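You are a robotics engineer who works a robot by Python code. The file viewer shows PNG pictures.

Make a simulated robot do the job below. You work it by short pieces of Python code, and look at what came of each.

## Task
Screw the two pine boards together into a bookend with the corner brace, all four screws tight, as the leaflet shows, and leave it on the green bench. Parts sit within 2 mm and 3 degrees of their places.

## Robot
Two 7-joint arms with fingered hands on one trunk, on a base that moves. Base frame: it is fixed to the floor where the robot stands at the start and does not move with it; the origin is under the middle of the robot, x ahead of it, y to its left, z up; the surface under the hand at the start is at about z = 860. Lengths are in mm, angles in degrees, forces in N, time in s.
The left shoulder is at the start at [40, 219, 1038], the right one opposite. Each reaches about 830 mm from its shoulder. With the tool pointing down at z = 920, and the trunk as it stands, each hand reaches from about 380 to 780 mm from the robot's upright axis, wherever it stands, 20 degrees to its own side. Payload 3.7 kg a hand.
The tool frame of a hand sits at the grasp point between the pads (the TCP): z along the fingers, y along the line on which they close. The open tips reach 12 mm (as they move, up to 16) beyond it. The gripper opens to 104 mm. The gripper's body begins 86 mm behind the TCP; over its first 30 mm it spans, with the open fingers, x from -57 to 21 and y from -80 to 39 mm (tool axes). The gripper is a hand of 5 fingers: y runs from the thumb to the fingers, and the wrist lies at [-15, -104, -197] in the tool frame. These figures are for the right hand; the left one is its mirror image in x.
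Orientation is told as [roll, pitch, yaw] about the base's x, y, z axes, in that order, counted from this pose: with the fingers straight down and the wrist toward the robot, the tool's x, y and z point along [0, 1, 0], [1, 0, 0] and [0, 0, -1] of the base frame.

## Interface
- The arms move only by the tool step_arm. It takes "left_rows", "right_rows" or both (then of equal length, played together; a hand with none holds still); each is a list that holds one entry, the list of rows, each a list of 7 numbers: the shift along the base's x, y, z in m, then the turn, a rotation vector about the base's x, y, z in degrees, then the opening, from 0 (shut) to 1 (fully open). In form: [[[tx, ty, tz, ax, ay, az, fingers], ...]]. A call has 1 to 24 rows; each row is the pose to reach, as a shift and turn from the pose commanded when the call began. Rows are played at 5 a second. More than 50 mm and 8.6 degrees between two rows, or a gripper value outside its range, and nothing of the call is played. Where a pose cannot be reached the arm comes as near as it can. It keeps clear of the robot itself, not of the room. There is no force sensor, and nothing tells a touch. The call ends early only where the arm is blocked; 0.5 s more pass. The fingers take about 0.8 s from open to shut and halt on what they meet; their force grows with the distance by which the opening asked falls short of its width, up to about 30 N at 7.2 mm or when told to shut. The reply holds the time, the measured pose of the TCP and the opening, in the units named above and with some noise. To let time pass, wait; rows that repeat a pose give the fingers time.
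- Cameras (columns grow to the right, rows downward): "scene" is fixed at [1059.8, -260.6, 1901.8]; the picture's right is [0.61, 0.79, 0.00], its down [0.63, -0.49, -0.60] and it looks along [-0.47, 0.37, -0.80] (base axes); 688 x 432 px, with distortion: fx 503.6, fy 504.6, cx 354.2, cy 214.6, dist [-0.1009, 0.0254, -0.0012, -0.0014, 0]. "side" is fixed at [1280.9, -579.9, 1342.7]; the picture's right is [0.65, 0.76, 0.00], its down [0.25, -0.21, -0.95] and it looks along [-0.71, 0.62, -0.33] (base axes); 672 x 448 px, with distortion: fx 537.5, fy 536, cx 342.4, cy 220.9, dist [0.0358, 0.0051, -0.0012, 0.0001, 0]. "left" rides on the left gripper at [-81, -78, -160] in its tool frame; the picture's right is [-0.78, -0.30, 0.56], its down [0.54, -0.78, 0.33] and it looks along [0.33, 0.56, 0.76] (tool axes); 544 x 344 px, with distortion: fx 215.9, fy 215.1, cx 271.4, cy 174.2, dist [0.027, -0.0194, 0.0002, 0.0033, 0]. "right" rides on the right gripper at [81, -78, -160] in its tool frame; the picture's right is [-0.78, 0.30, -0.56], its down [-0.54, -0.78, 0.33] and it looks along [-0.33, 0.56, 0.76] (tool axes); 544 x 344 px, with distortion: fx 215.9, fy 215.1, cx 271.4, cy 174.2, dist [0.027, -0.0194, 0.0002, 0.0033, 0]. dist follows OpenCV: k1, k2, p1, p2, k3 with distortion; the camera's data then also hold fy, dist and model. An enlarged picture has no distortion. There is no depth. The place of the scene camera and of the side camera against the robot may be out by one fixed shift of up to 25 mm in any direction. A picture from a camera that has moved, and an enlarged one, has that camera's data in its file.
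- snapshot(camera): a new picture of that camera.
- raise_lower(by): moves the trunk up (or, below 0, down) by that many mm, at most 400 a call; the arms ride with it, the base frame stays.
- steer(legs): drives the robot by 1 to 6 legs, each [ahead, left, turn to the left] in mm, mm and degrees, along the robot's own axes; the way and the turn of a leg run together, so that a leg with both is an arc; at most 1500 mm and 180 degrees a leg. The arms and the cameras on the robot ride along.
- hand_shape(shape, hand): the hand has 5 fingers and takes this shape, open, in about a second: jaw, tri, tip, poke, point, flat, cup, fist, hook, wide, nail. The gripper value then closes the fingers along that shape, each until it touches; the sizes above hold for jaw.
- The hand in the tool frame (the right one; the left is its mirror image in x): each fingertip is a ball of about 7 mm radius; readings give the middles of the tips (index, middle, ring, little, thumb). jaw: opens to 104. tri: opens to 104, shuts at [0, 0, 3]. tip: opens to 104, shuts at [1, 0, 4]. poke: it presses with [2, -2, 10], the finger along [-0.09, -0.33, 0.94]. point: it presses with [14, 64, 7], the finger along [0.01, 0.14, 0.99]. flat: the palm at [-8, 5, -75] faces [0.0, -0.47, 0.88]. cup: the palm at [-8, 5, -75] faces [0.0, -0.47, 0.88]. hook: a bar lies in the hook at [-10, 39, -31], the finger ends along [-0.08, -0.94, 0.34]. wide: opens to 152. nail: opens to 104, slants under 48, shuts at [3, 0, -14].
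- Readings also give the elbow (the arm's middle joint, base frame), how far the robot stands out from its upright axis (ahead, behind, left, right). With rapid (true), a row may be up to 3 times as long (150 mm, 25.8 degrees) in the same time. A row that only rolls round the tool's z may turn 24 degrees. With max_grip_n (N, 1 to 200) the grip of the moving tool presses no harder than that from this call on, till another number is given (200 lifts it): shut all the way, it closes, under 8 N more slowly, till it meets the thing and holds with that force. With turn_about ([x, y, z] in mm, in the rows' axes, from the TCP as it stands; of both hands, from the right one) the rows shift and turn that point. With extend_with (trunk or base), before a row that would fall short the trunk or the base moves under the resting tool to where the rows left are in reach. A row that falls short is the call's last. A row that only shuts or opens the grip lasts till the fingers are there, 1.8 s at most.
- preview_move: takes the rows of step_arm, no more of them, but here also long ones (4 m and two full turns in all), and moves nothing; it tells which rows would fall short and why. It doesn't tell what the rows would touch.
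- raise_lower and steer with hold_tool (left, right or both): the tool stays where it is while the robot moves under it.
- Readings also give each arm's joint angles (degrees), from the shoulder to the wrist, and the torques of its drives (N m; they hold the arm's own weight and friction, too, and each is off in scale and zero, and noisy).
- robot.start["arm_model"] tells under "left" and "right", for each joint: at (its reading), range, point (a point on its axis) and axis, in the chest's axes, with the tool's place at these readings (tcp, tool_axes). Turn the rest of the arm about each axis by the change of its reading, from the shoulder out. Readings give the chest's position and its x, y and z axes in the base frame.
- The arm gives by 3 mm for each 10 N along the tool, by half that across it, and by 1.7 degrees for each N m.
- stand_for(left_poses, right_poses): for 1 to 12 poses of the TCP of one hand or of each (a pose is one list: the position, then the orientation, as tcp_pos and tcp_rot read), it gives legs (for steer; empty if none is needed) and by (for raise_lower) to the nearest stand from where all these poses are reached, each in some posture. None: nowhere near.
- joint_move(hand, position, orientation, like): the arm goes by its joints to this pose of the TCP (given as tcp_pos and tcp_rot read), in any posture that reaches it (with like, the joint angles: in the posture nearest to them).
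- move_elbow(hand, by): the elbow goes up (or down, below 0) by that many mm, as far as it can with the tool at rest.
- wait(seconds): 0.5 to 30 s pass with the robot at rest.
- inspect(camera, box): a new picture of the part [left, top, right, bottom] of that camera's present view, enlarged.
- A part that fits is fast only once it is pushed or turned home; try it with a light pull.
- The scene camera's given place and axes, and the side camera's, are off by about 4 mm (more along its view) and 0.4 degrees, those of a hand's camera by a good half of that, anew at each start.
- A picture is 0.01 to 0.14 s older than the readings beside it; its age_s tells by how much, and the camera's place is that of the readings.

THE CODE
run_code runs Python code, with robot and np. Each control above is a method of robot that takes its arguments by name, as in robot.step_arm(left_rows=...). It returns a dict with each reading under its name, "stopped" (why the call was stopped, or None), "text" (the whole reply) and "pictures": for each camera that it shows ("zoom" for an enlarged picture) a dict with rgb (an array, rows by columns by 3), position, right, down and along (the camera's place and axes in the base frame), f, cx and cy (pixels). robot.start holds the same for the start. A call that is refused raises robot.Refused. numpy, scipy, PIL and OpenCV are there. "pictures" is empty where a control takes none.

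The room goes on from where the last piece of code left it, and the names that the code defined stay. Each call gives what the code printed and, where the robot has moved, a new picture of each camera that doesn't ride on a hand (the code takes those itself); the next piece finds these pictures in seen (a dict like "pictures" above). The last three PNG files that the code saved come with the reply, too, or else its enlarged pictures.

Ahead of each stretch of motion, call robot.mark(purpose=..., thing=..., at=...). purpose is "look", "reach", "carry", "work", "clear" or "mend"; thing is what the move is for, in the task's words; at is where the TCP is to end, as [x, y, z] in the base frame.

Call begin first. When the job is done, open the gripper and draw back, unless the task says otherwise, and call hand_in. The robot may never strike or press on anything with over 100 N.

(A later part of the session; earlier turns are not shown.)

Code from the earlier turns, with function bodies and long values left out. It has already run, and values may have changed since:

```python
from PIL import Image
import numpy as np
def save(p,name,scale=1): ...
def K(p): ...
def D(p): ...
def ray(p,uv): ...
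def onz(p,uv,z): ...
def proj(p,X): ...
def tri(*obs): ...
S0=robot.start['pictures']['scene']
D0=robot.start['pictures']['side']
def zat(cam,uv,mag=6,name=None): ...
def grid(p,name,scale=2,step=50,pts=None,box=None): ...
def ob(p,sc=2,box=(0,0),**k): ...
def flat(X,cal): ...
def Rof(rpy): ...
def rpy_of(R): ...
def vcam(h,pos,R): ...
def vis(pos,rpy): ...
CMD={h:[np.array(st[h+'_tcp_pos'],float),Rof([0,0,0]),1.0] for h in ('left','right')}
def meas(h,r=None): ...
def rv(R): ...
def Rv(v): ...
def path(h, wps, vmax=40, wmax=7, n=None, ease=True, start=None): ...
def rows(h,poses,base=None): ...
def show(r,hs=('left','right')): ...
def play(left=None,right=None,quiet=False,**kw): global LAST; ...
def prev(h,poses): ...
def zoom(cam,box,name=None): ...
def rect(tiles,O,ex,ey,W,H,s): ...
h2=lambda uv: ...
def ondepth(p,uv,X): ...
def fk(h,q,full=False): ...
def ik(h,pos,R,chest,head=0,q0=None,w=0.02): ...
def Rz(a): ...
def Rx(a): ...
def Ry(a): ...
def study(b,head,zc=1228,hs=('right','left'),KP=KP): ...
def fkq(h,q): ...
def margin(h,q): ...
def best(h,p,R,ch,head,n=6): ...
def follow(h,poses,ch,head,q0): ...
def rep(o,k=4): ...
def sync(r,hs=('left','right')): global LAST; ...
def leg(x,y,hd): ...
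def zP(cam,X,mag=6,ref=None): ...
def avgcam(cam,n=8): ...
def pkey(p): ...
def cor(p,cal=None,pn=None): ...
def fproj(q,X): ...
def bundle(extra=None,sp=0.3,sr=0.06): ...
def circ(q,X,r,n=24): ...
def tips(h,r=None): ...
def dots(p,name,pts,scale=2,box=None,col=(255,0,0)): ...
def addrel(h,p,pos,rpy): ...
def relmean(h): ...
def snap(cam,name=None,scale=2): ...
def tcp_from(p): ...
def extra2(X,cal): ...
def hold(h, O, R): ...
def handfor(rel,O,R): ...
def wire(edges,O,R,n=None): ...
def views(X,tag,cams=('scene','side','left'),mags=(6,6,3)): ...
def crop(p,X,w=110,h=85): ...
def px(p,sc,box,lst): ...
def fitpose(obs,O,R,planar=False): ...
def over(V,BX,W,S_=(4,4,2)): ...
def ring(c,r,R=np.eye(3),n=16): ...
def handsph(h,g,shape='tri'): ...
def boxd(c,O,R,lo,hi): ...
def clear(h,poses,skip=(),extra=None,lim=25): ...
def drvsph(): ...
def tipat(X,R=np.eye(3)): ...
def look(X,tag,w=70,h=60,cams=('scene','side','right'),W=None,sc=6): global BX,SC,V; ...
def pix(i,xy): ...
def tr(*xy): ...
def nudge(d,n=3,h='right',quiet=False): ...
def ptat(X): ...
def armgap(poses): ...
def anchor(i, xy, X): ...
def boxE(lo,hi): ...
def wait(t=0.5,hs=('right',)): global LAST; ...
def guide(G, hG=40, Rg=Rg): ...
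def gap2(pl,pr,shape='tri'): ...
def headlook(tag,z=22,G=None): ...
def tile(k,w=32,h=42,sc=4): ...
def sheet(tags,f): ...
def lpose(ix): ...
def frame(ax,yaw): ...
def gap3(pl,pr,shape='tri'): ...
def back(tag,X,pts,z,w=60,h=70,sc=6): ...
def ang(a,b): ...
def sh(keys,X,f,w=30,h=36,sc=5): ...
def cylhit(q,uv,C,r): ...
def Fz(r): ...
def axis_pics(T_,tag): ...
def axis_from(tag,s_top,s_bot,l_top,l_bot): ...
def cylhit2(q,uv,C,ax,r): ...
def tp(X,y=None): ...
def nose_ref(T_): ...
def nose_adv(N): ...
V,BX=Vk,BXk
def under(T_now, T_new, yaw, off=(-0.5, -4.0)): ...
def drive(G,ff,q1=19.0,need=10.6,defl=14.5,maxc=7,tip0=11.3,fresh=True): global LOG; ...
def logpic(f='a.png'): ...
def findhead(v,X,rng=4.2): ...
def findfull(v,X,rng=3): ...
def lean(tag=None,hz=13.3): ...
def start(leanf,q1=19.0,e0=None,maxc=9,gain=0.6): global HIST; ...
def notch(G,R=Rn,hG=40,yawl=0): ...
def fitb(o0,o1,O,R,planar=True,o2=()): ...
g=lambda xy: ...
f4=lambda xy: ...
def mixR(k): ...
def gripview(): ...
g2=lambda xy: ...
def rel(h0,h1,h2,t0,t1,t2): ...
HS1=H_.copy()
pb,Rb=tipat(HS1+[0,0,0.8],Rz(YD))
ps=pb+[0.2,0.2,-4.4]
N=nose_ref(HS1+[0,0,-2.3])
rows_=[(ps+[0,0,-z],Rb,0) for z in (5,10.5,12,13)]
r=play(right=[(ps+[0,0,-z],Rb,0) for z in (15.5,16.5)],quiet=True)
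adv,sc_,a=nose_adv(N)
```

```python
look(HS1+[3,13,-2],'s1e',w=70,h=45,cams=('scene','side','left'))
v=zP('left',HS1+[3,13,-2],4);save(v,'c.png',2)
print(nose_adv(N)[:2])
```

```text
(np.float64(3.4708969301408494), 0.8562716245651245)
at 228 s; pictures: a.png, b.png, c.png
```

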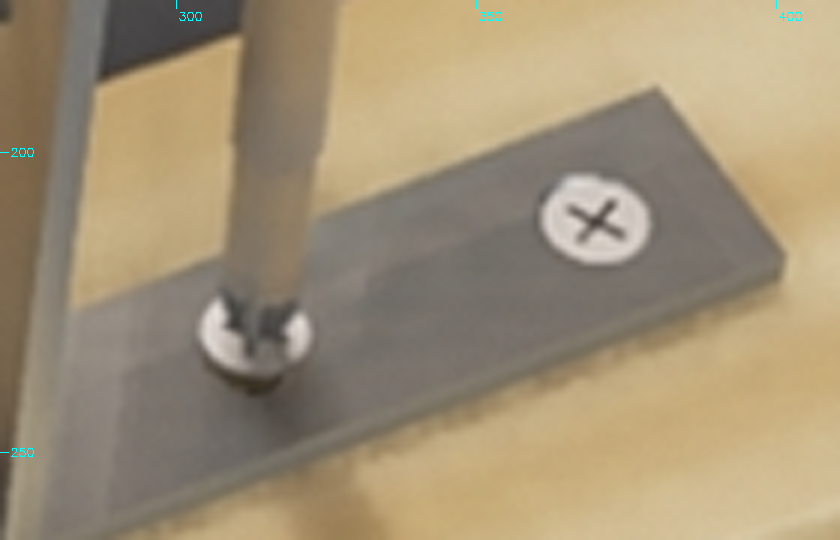

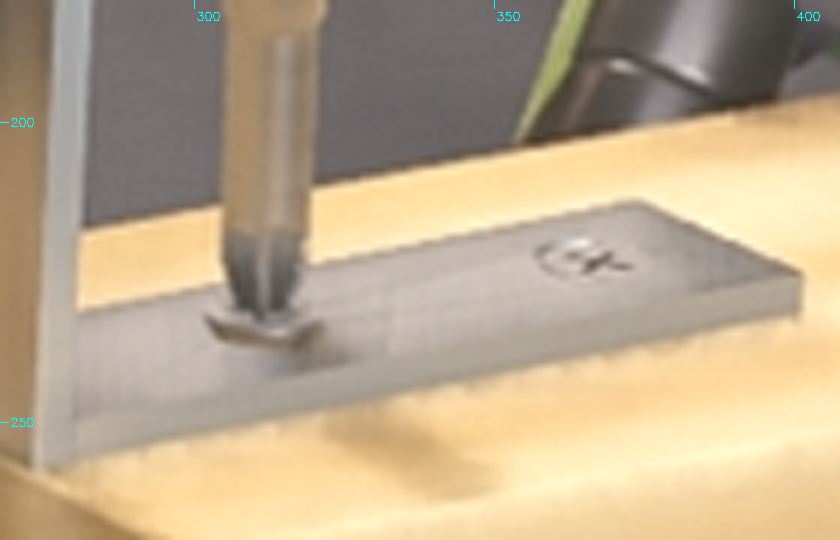

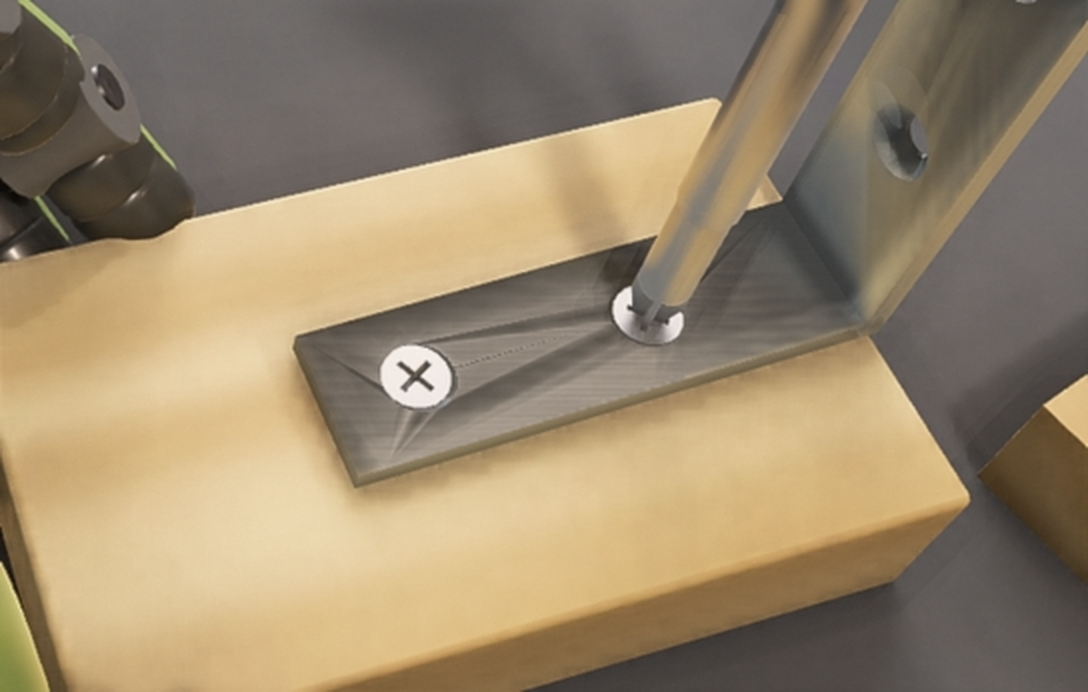

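```python
def headpix(v,X,rng=3.0,full=False):
    e,s,u,J=findhead(v,X,rng);return u,s
res={}
for nm,X in (('h1',np.array([491.6,377.9,898.0])),('h2',np.array([498.3,405.3,897.6]))):
    u0,s0=headpix(V[0],X);u2,s2=headpix(v,X);print(nm,s0,s2,(u0-BX[0][:2]+.5)*6,(u2+.5)*2)
    res[nm]=tri((cor(V[0]),u0),(cor(v),u2));print(res[nm])
print(res['h1'][0]-res['h2'][0])
im=Image.fromarray(V[1]['rgb']).crop((290,215,390,255)).resize((1400,560),Image.BICUBIC);im.save('a.png')
```

```text
h1 6.199476735902285 8.956691708586321 [255.38 332.48] [648.56 313.71]
(array([491.66, 377.92, 898.42]), [0.6, 0.6])
h2 6.953860251282193 9.96372395751436 [596.07 221.58] [416.1  376.02]
(array([498.32, 405.12, 897.46]), [0.6, 0.6])
[ -6.67 -27.2    0.97]
at 228 s; pictures: a.png
```

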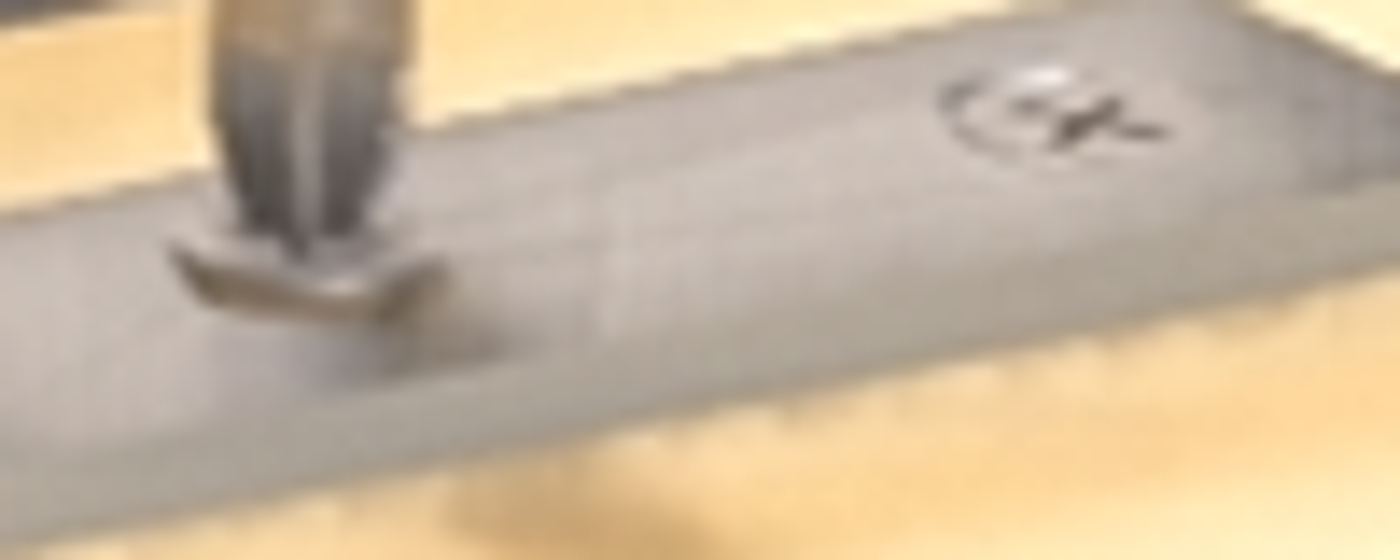

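```python
q=cor(v)
pts={'farL':(294,338),'farR':(353,484),'inL':(783,202),'inR':(862,323)}
Xs={k:onz(q,g2(u),897.45) for k,u in pts.items()}
for k in Xs: print(k,Xs[k])
far=(Xs['farL']+Xs['farR'])/2;inn=(Xs['inL']+Xs['inR'])/2;dv=(far-inn)/np.linalg.norm(far-inn);nv=np.array([dv[1],-dv[0],0])
print(np.linalg.norm(far-inn),np.degrees(np.arctan2(-dv[0],dv[1])))
for nm,u,z in (('h1',(648.56,313.71),898.42),('h2',(416.1,376.02),897.46)):
    X=onz(q,g2(u),z);print(nm,(X-far)@dv,(X-far)@nv)
v6=zP('left',res['h1'][0]+[0,-6,0],6);save(v6,'a.png',2)
v7=zP('left',res['h2'][0]+[0,0,0],6);save(v7,'b.png',2)
v8=zP('right',res['h1'][0]+[0,0,0],6);save(v8,'c.png',2)
```

```text
farL [509.29 414.57 897.45]
farR [491.37 418.97 897.45]
inL [496.54 353.35 897.45]
inR [479.54 357.17 897.45]
62.728028905867376 -11.300217055287094
h1 -39.379722744083004 -0.605717812406965
h2 -11.393155328901088 0.5984032125815983
at 228 s; pictures: a.png, b.png, c.png
```

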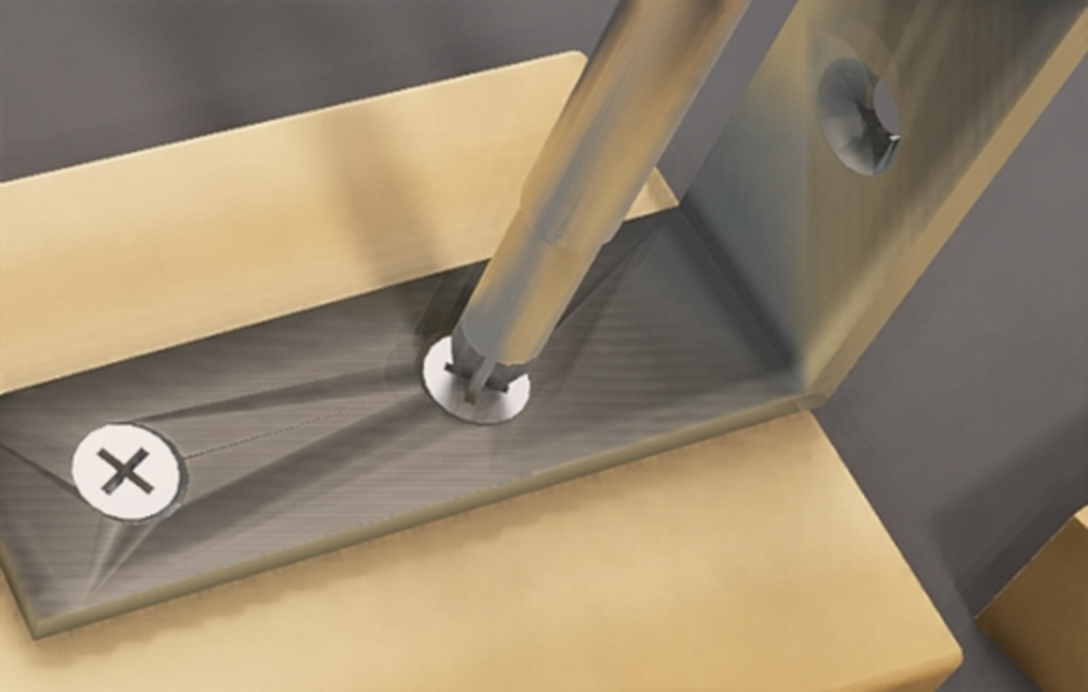

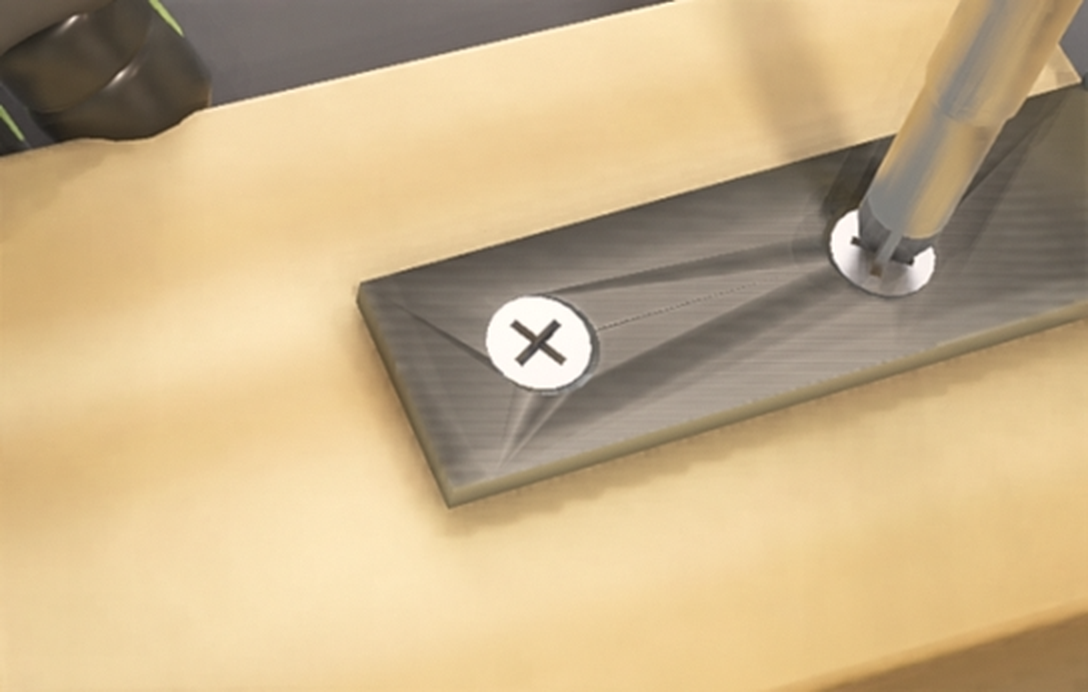

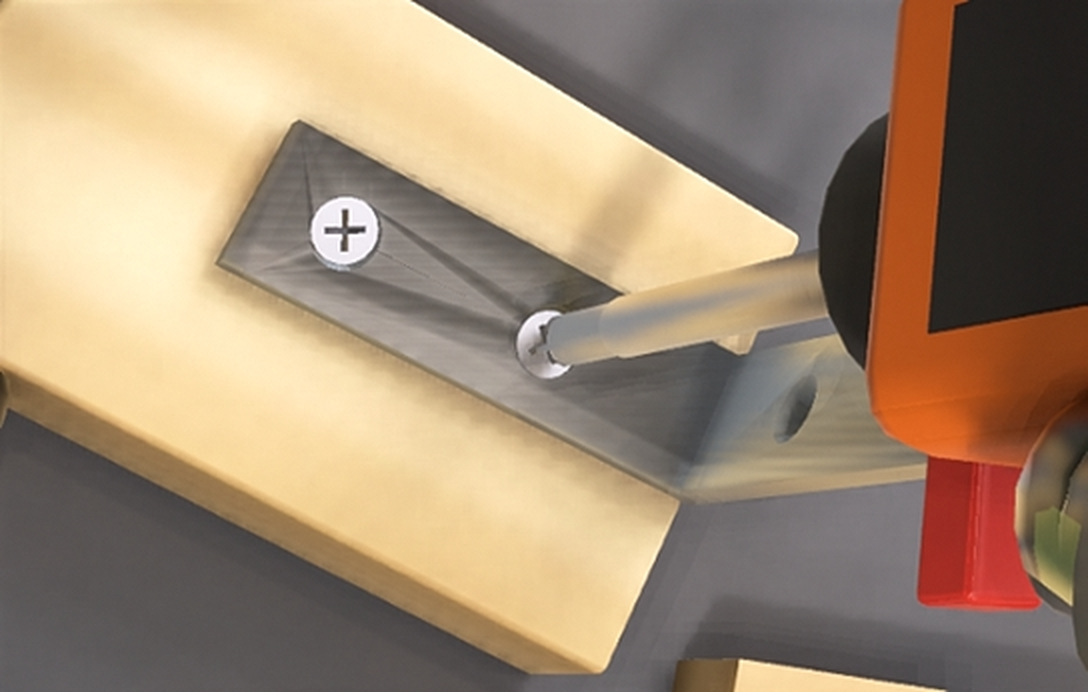

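```python
def st(r,N=None):
    s='t %.1f F %.0f'%(r['time_s'],Fz(r))
    if N: s+=' adv %.2f (%.2f)'%nose_adv(N)[:2]
    f=r['right_fingertips'];print(s,r['right_tcp_pos'],r['right_tcp_rot'],r['right_joint torques'][4:],'twist %.0f'%np.degrees(np.arctan2(f[2][1]-f[0][1],34)),'thumb',f[4])
r=play(right=[(ps+[0,0,-z],Rb,0) for z in (19.5,21.5,21.5)],quiet=True);st(r,N)
look(HS1+[3,13,-2],'s1f',w=70,h=45,cams=('scene','side','left'))
v=zP('left',HS1+[3,13,-2],6);save(v,'c.png',2)
```

```text
t 228.4 F 34 adv 4.72 (0.82) [494.7, 388.7, 1040.8] [-1.8, 0.4, -12.2] [1.49, -0.04, 0.19] twist 20 thumb [-10.1, -27.9, 1.5]
at 229 s; pictures: scene, side, a.png, b.png, c.png
```

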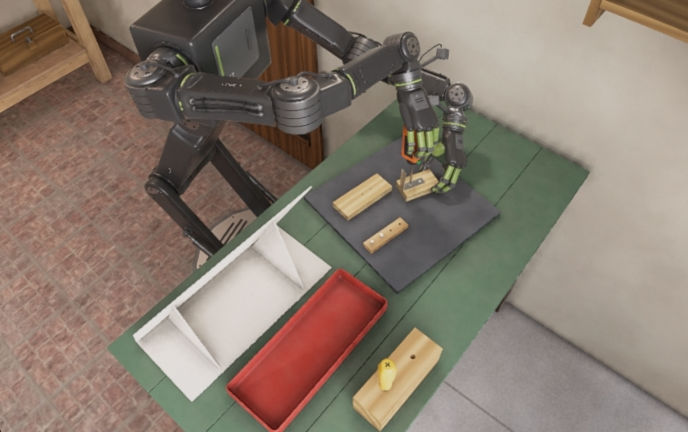

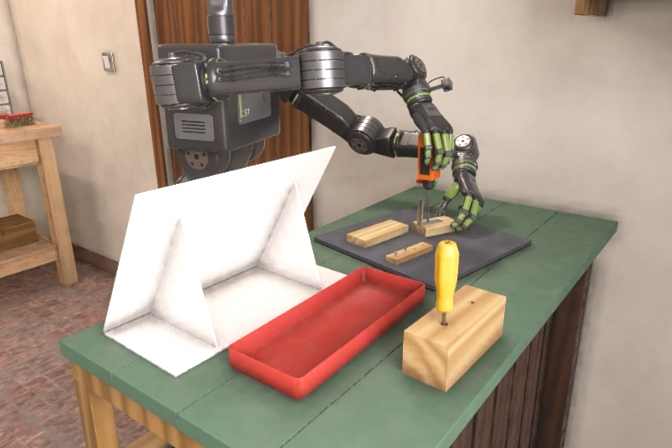

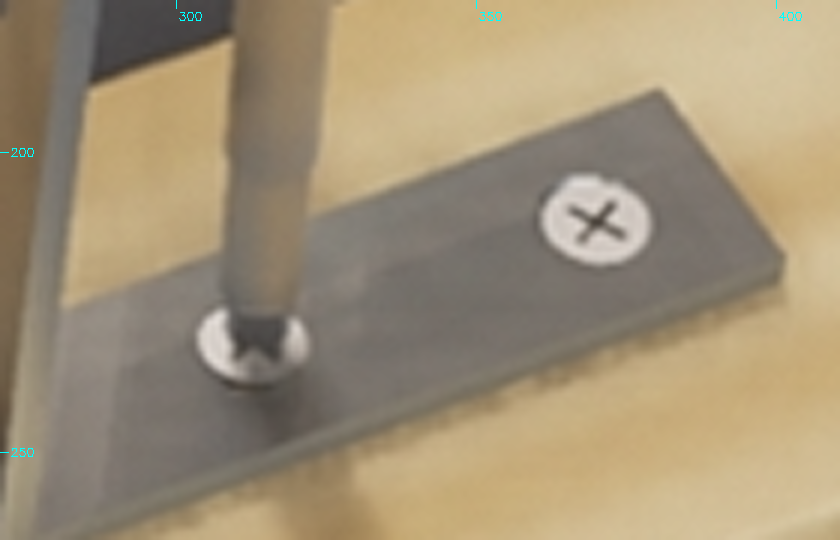

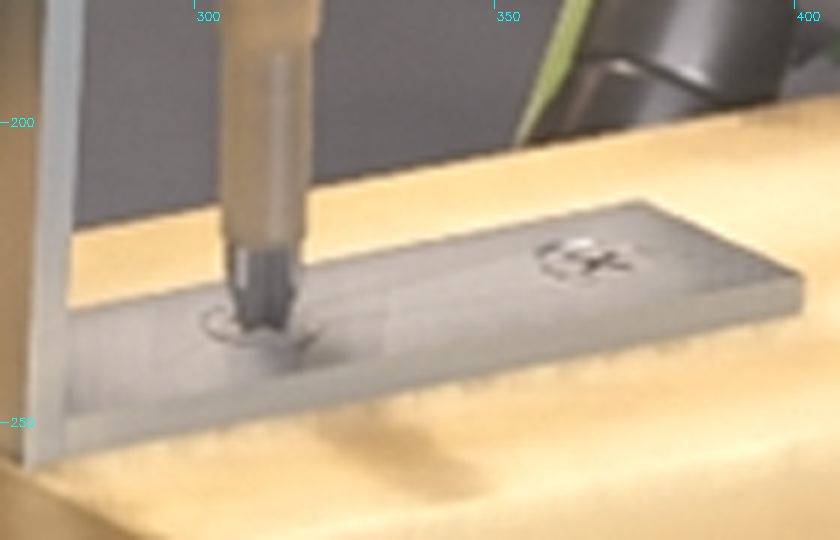

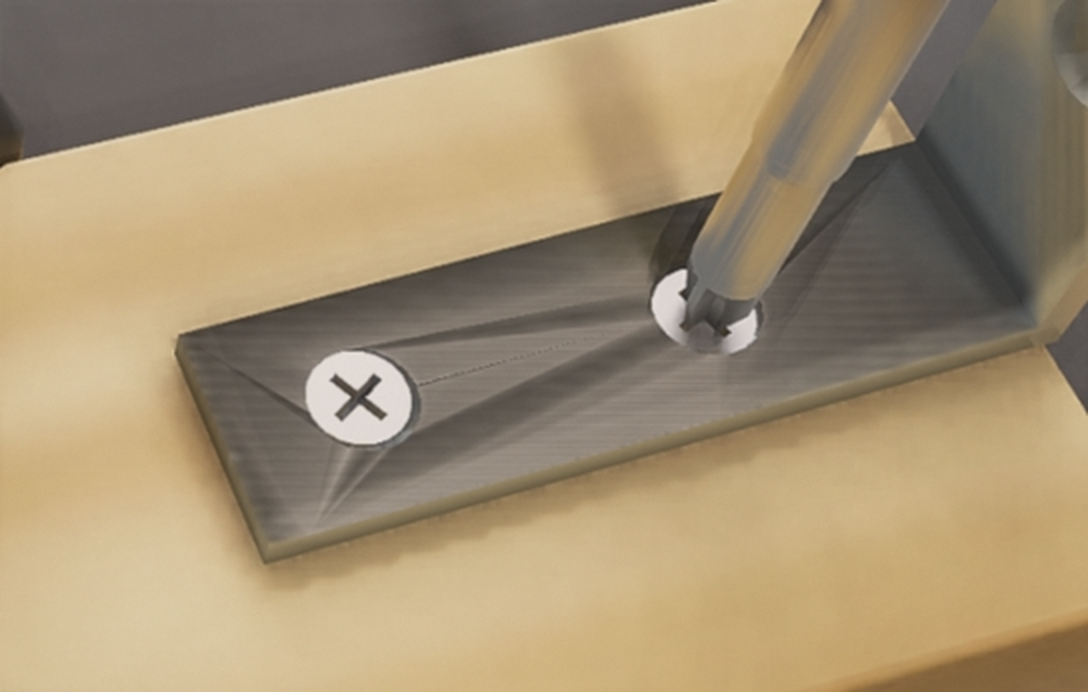

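```python
r=play(right=[(ps+[0,0,-z],Rb,0) for z in (22.3,22.5,22.5)],quiet=True);st(r,N)
look(HS1+[3,13,-2],'s1g',w=70,h=45,cams=('scene','side','left'))
v=zP('left',HS1+[3,13,-2],6);save(v,'c.png',2)
```

```text
t 229.5 F 33 adv 4.79 (0.79) [495.3, 388.6, 1039.8] [-2.0, 0.3, -11.4] [1.48, -0.17, 0.45] twist 25 thumb [-17.3, -29.7, 1.0]
at 230 s; pictures: scene, side, a.png, b.png, c.png
```

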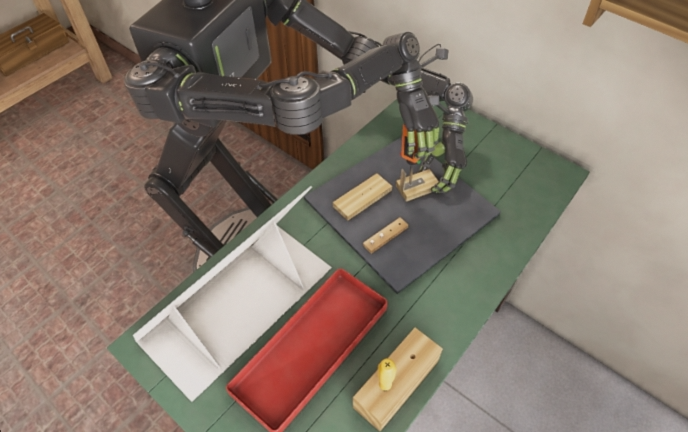

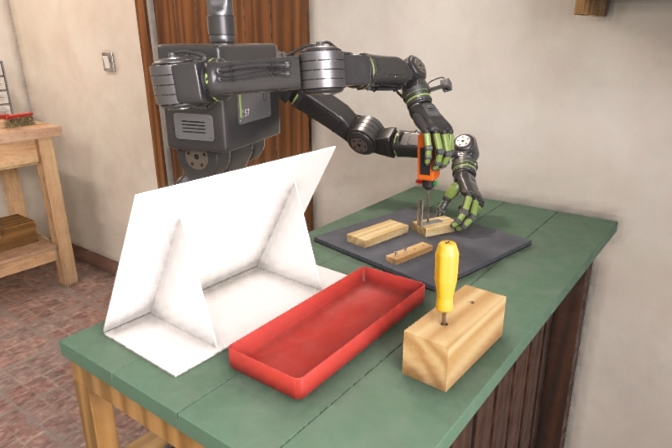

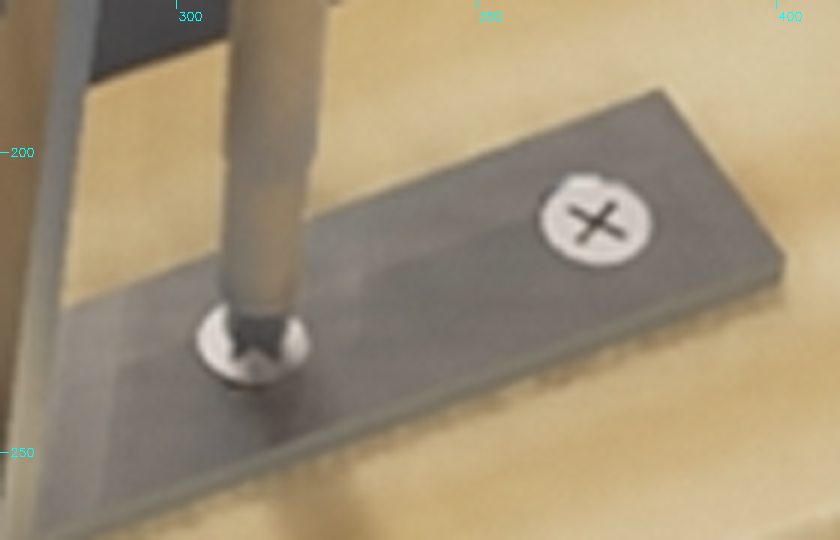

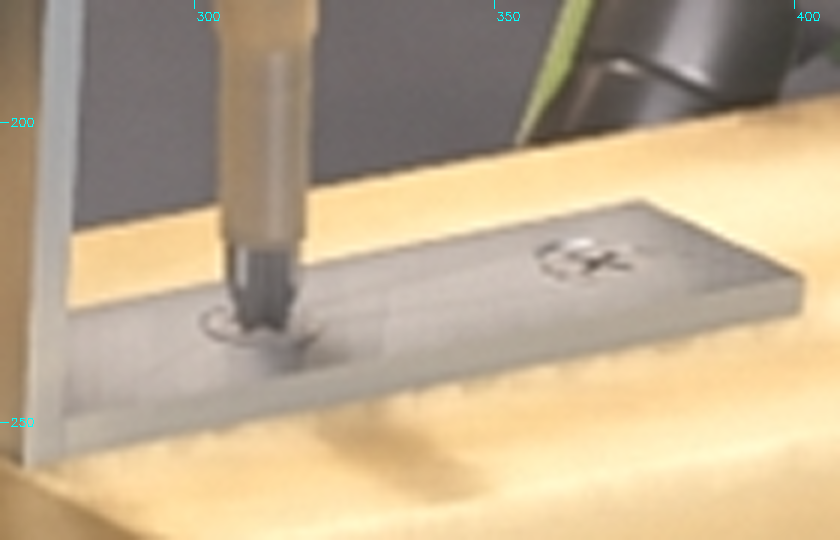

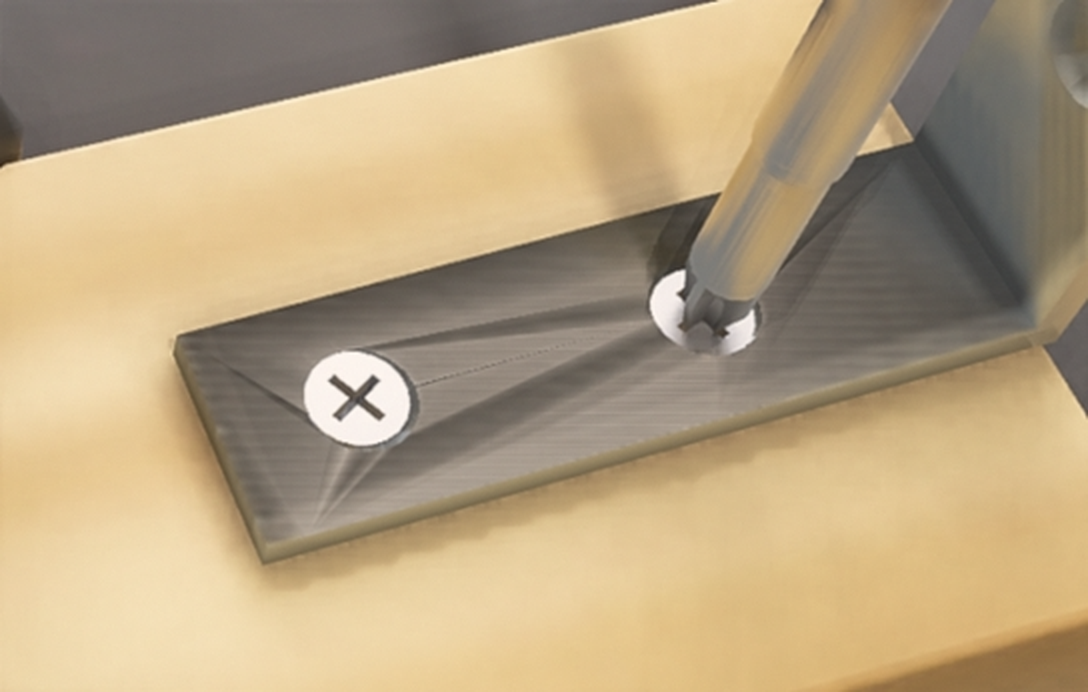

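```python
r=play(right=[(ps+[0,0,-z],Rb,0) for z in (12,6,5)],quiet=True);st(r,N);print(r['right_fingertips'])
def gv(T_):
    a=zP('side',T_+[0,0,130],3,D0);dots(a,'a.png',proj(cor(a),np.array([T_+[0,0,z] for z in (0,84,148,221)])),scale=2)
    b=zP('scene',T_+[0,0,110],4,S0);save(b,'b.png',2)
    c=zP('right',T_+[0,0,130],1.5);save(c,'c.png',2);return a,b,c
GV=gv(HS1+[0,0,-5])
```

```text
t 230.7 F 2 adv 3.35 (0.86) [494.0, 387.9, 1041.8] [-2.0, 0.5, -12.6] [-0.88, 0.61, 0.01] twist 17 thumb [-8.8, -27.7, 2.3]
[[6.4, 19.6, 1.9], [-10.1, 26.0, 3.6], [-28.0, 30.1, -0.4], [-42.9, 23.4, -12.1], [-8.8, -27.7, 2.3]]
at 231 s; pictures: scene, side, a.png, b.png, c.png
```

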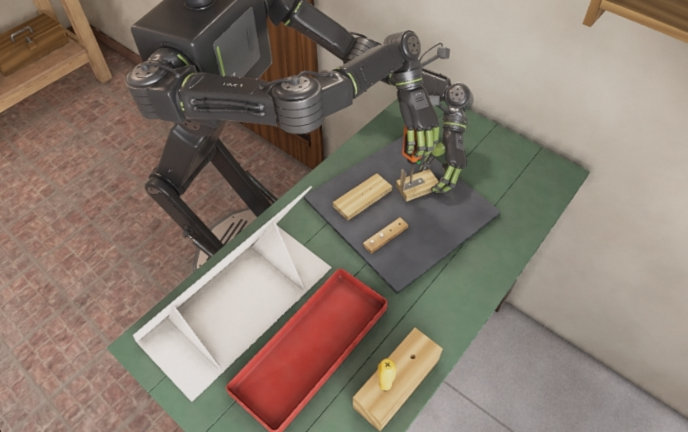

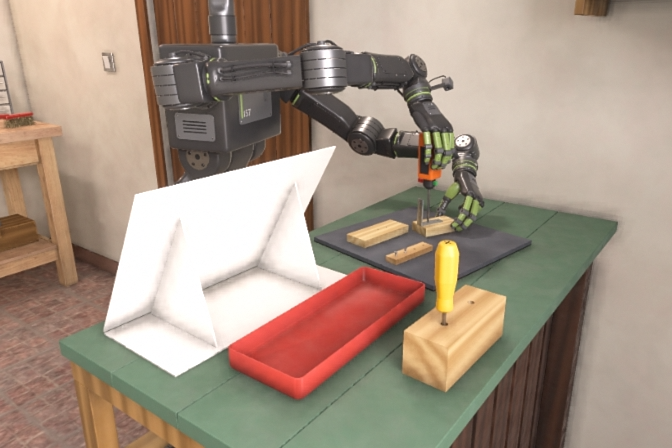

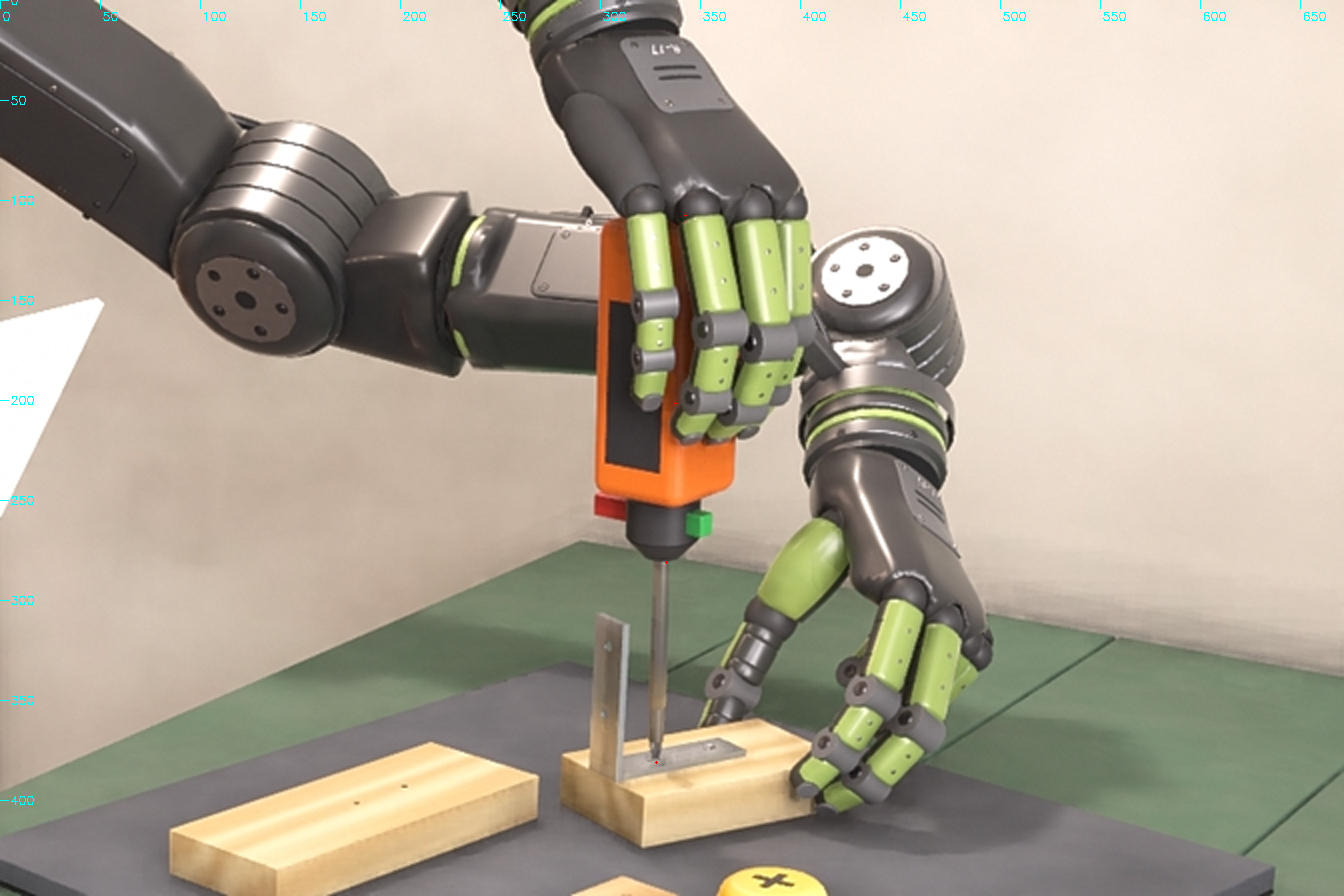

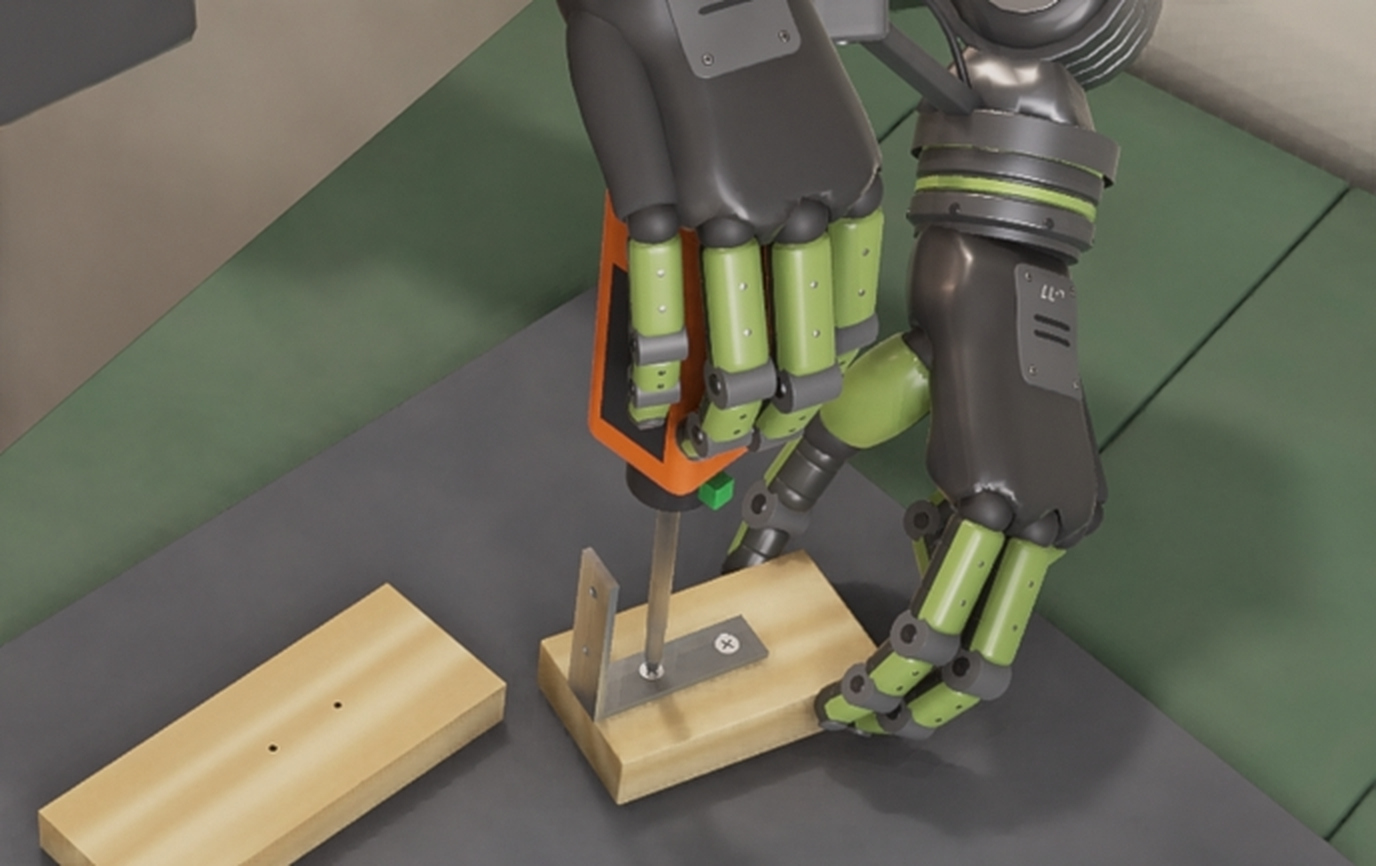

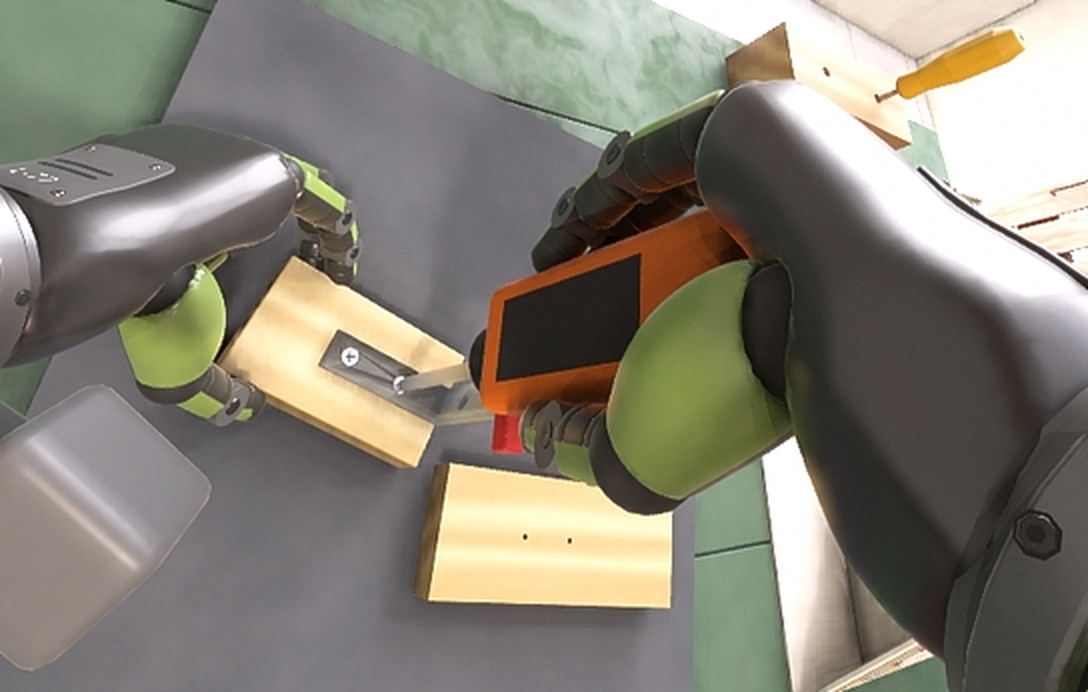

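```python
pq,Rq,_=CMD['right']
r=play(right=[(pq,Rq,0)]*2,quiet=True,max_grip_n=3);st(r,N);print(r['right_fingertips'])
GV=gv(HS1+[0,0,-5])
```

```text
t 231.6 F 1 adv 3.34 (0.87) [494.0, 387.7, 1042.3] [-2.0, 0.5, -12.6] [-0.79, 0.46, 0.03] twist 17 thumb [-7.5, -29.8, 2.4]
[[6.2, 21.0, 3.0], [-9.9, 26.7, 3.0], [-27.2, 31.3, 1.1], [-42.9, 23.4, -12.1], [-7.5, -29.8, 2.4]]
at 232 s; pictures: scene, side, a.png, b.png, c.png
```

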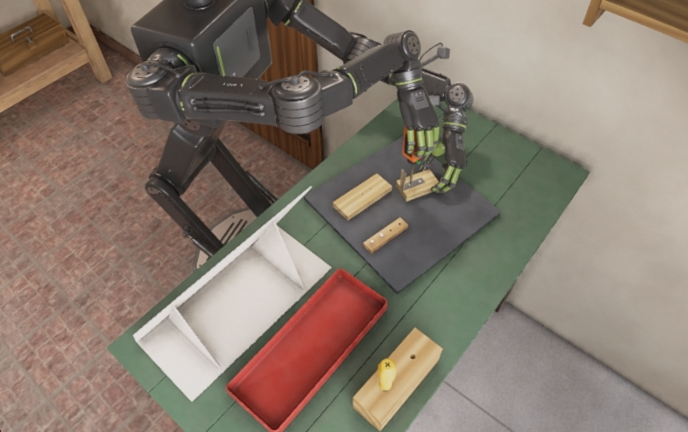

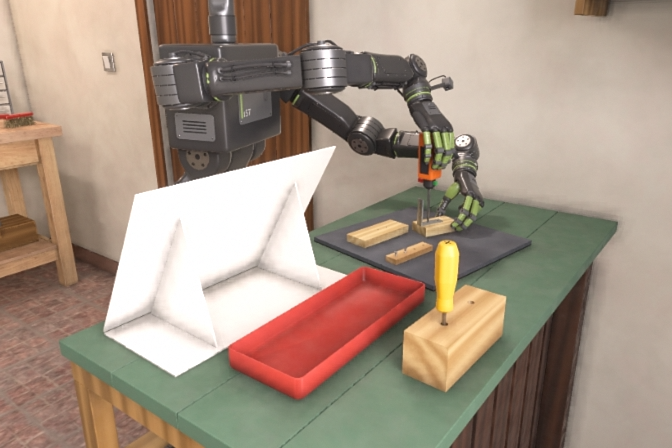

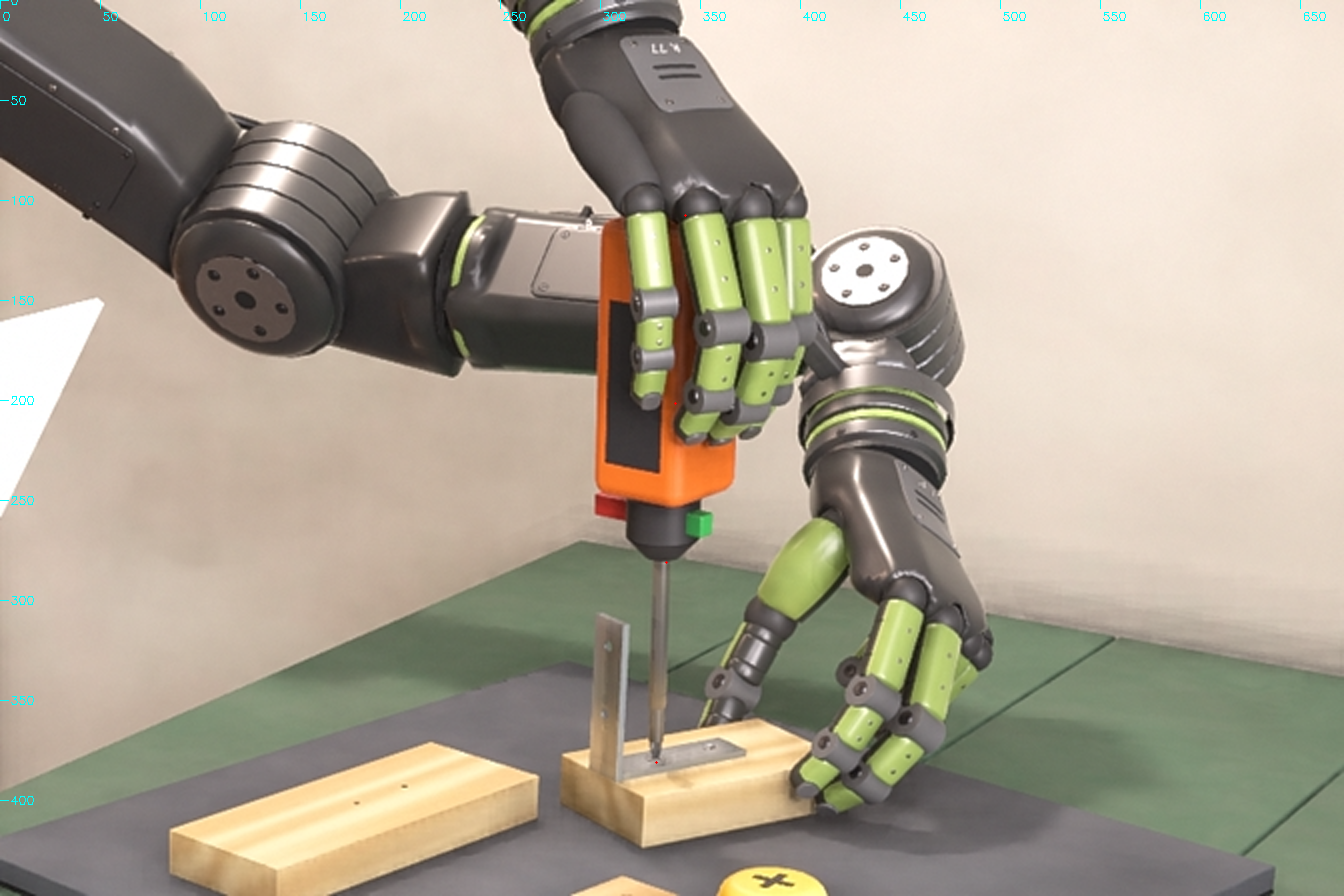

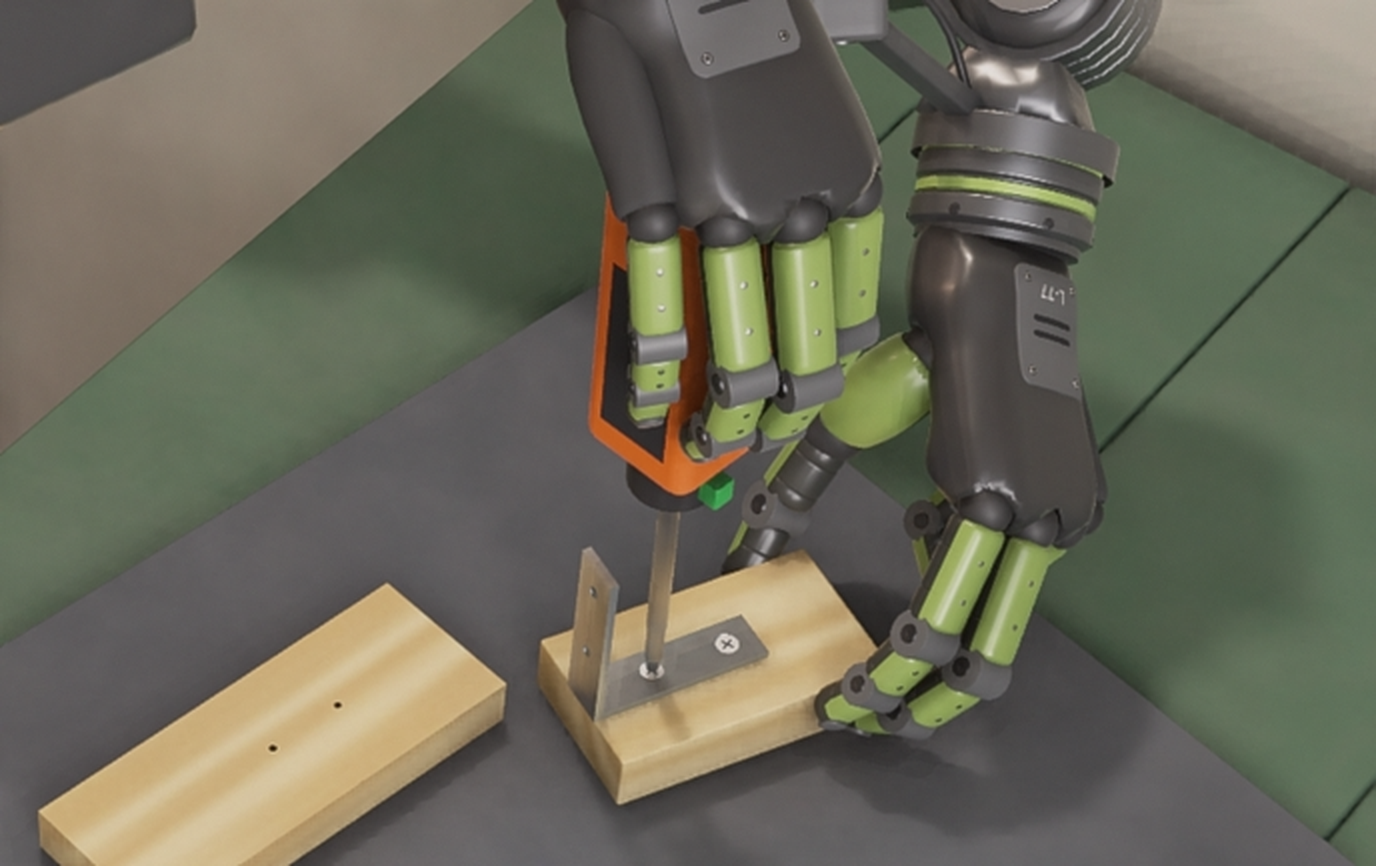

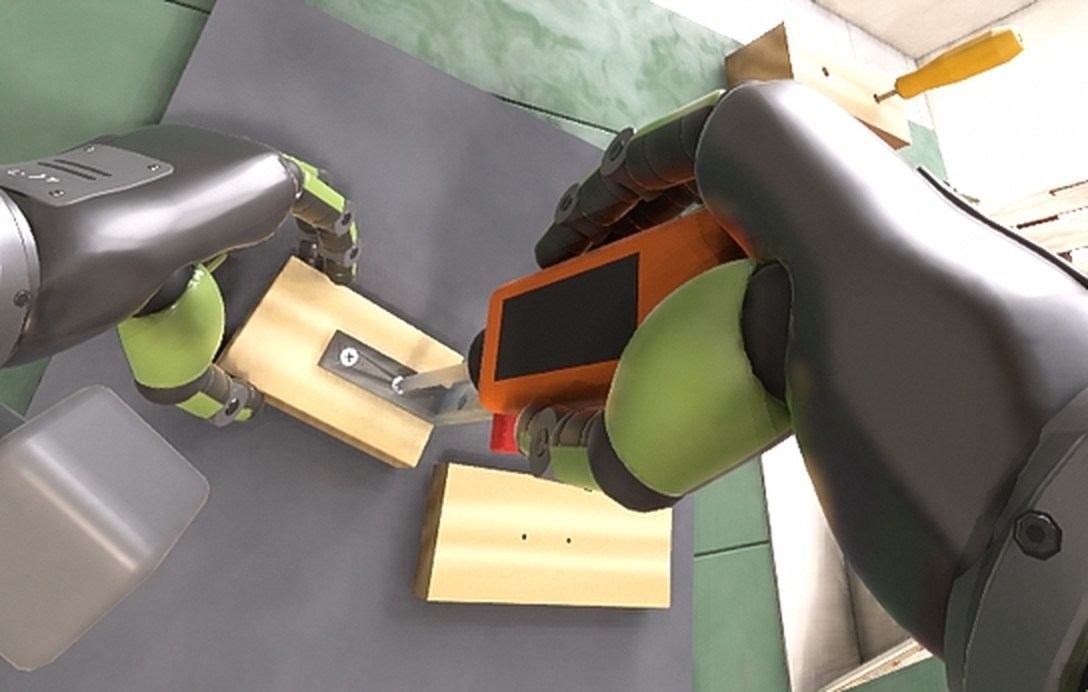

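```python
ctr=np.array([489.5,375.0,pq[2]])
rows_=[(ctr+Rz(k*16)@(pq-ctr)+k*np.array([1.0,1.0,0]),Rz(k*16)@Rq,0) for k in (0.3,0.7,1.0)]
r=play(right=rows_,quiet=True);st(r,N);print(r['right_fingertips'])
GV=gv(HS1+[0,0,-5])
```

```text
t 232.7 F 4 adv 4.08 (0.83) [492.9, 390.2, 1042.2] [-2.5, 0.3, 2.9] [-0.76, 0.18, 0.05] twist 14 thumb [-3.0, -29.1, 3.1]
[[5.9, 23.7, 4.8], [-11.3, 26.3, 4.6], [-28.5, 32.0, -0.4], [-43.1, 22.0, -11.6], [-3.0, -29.1, 3.1]]
at 233 s; pictures: scene, side, a.png, b.png, c.png
```

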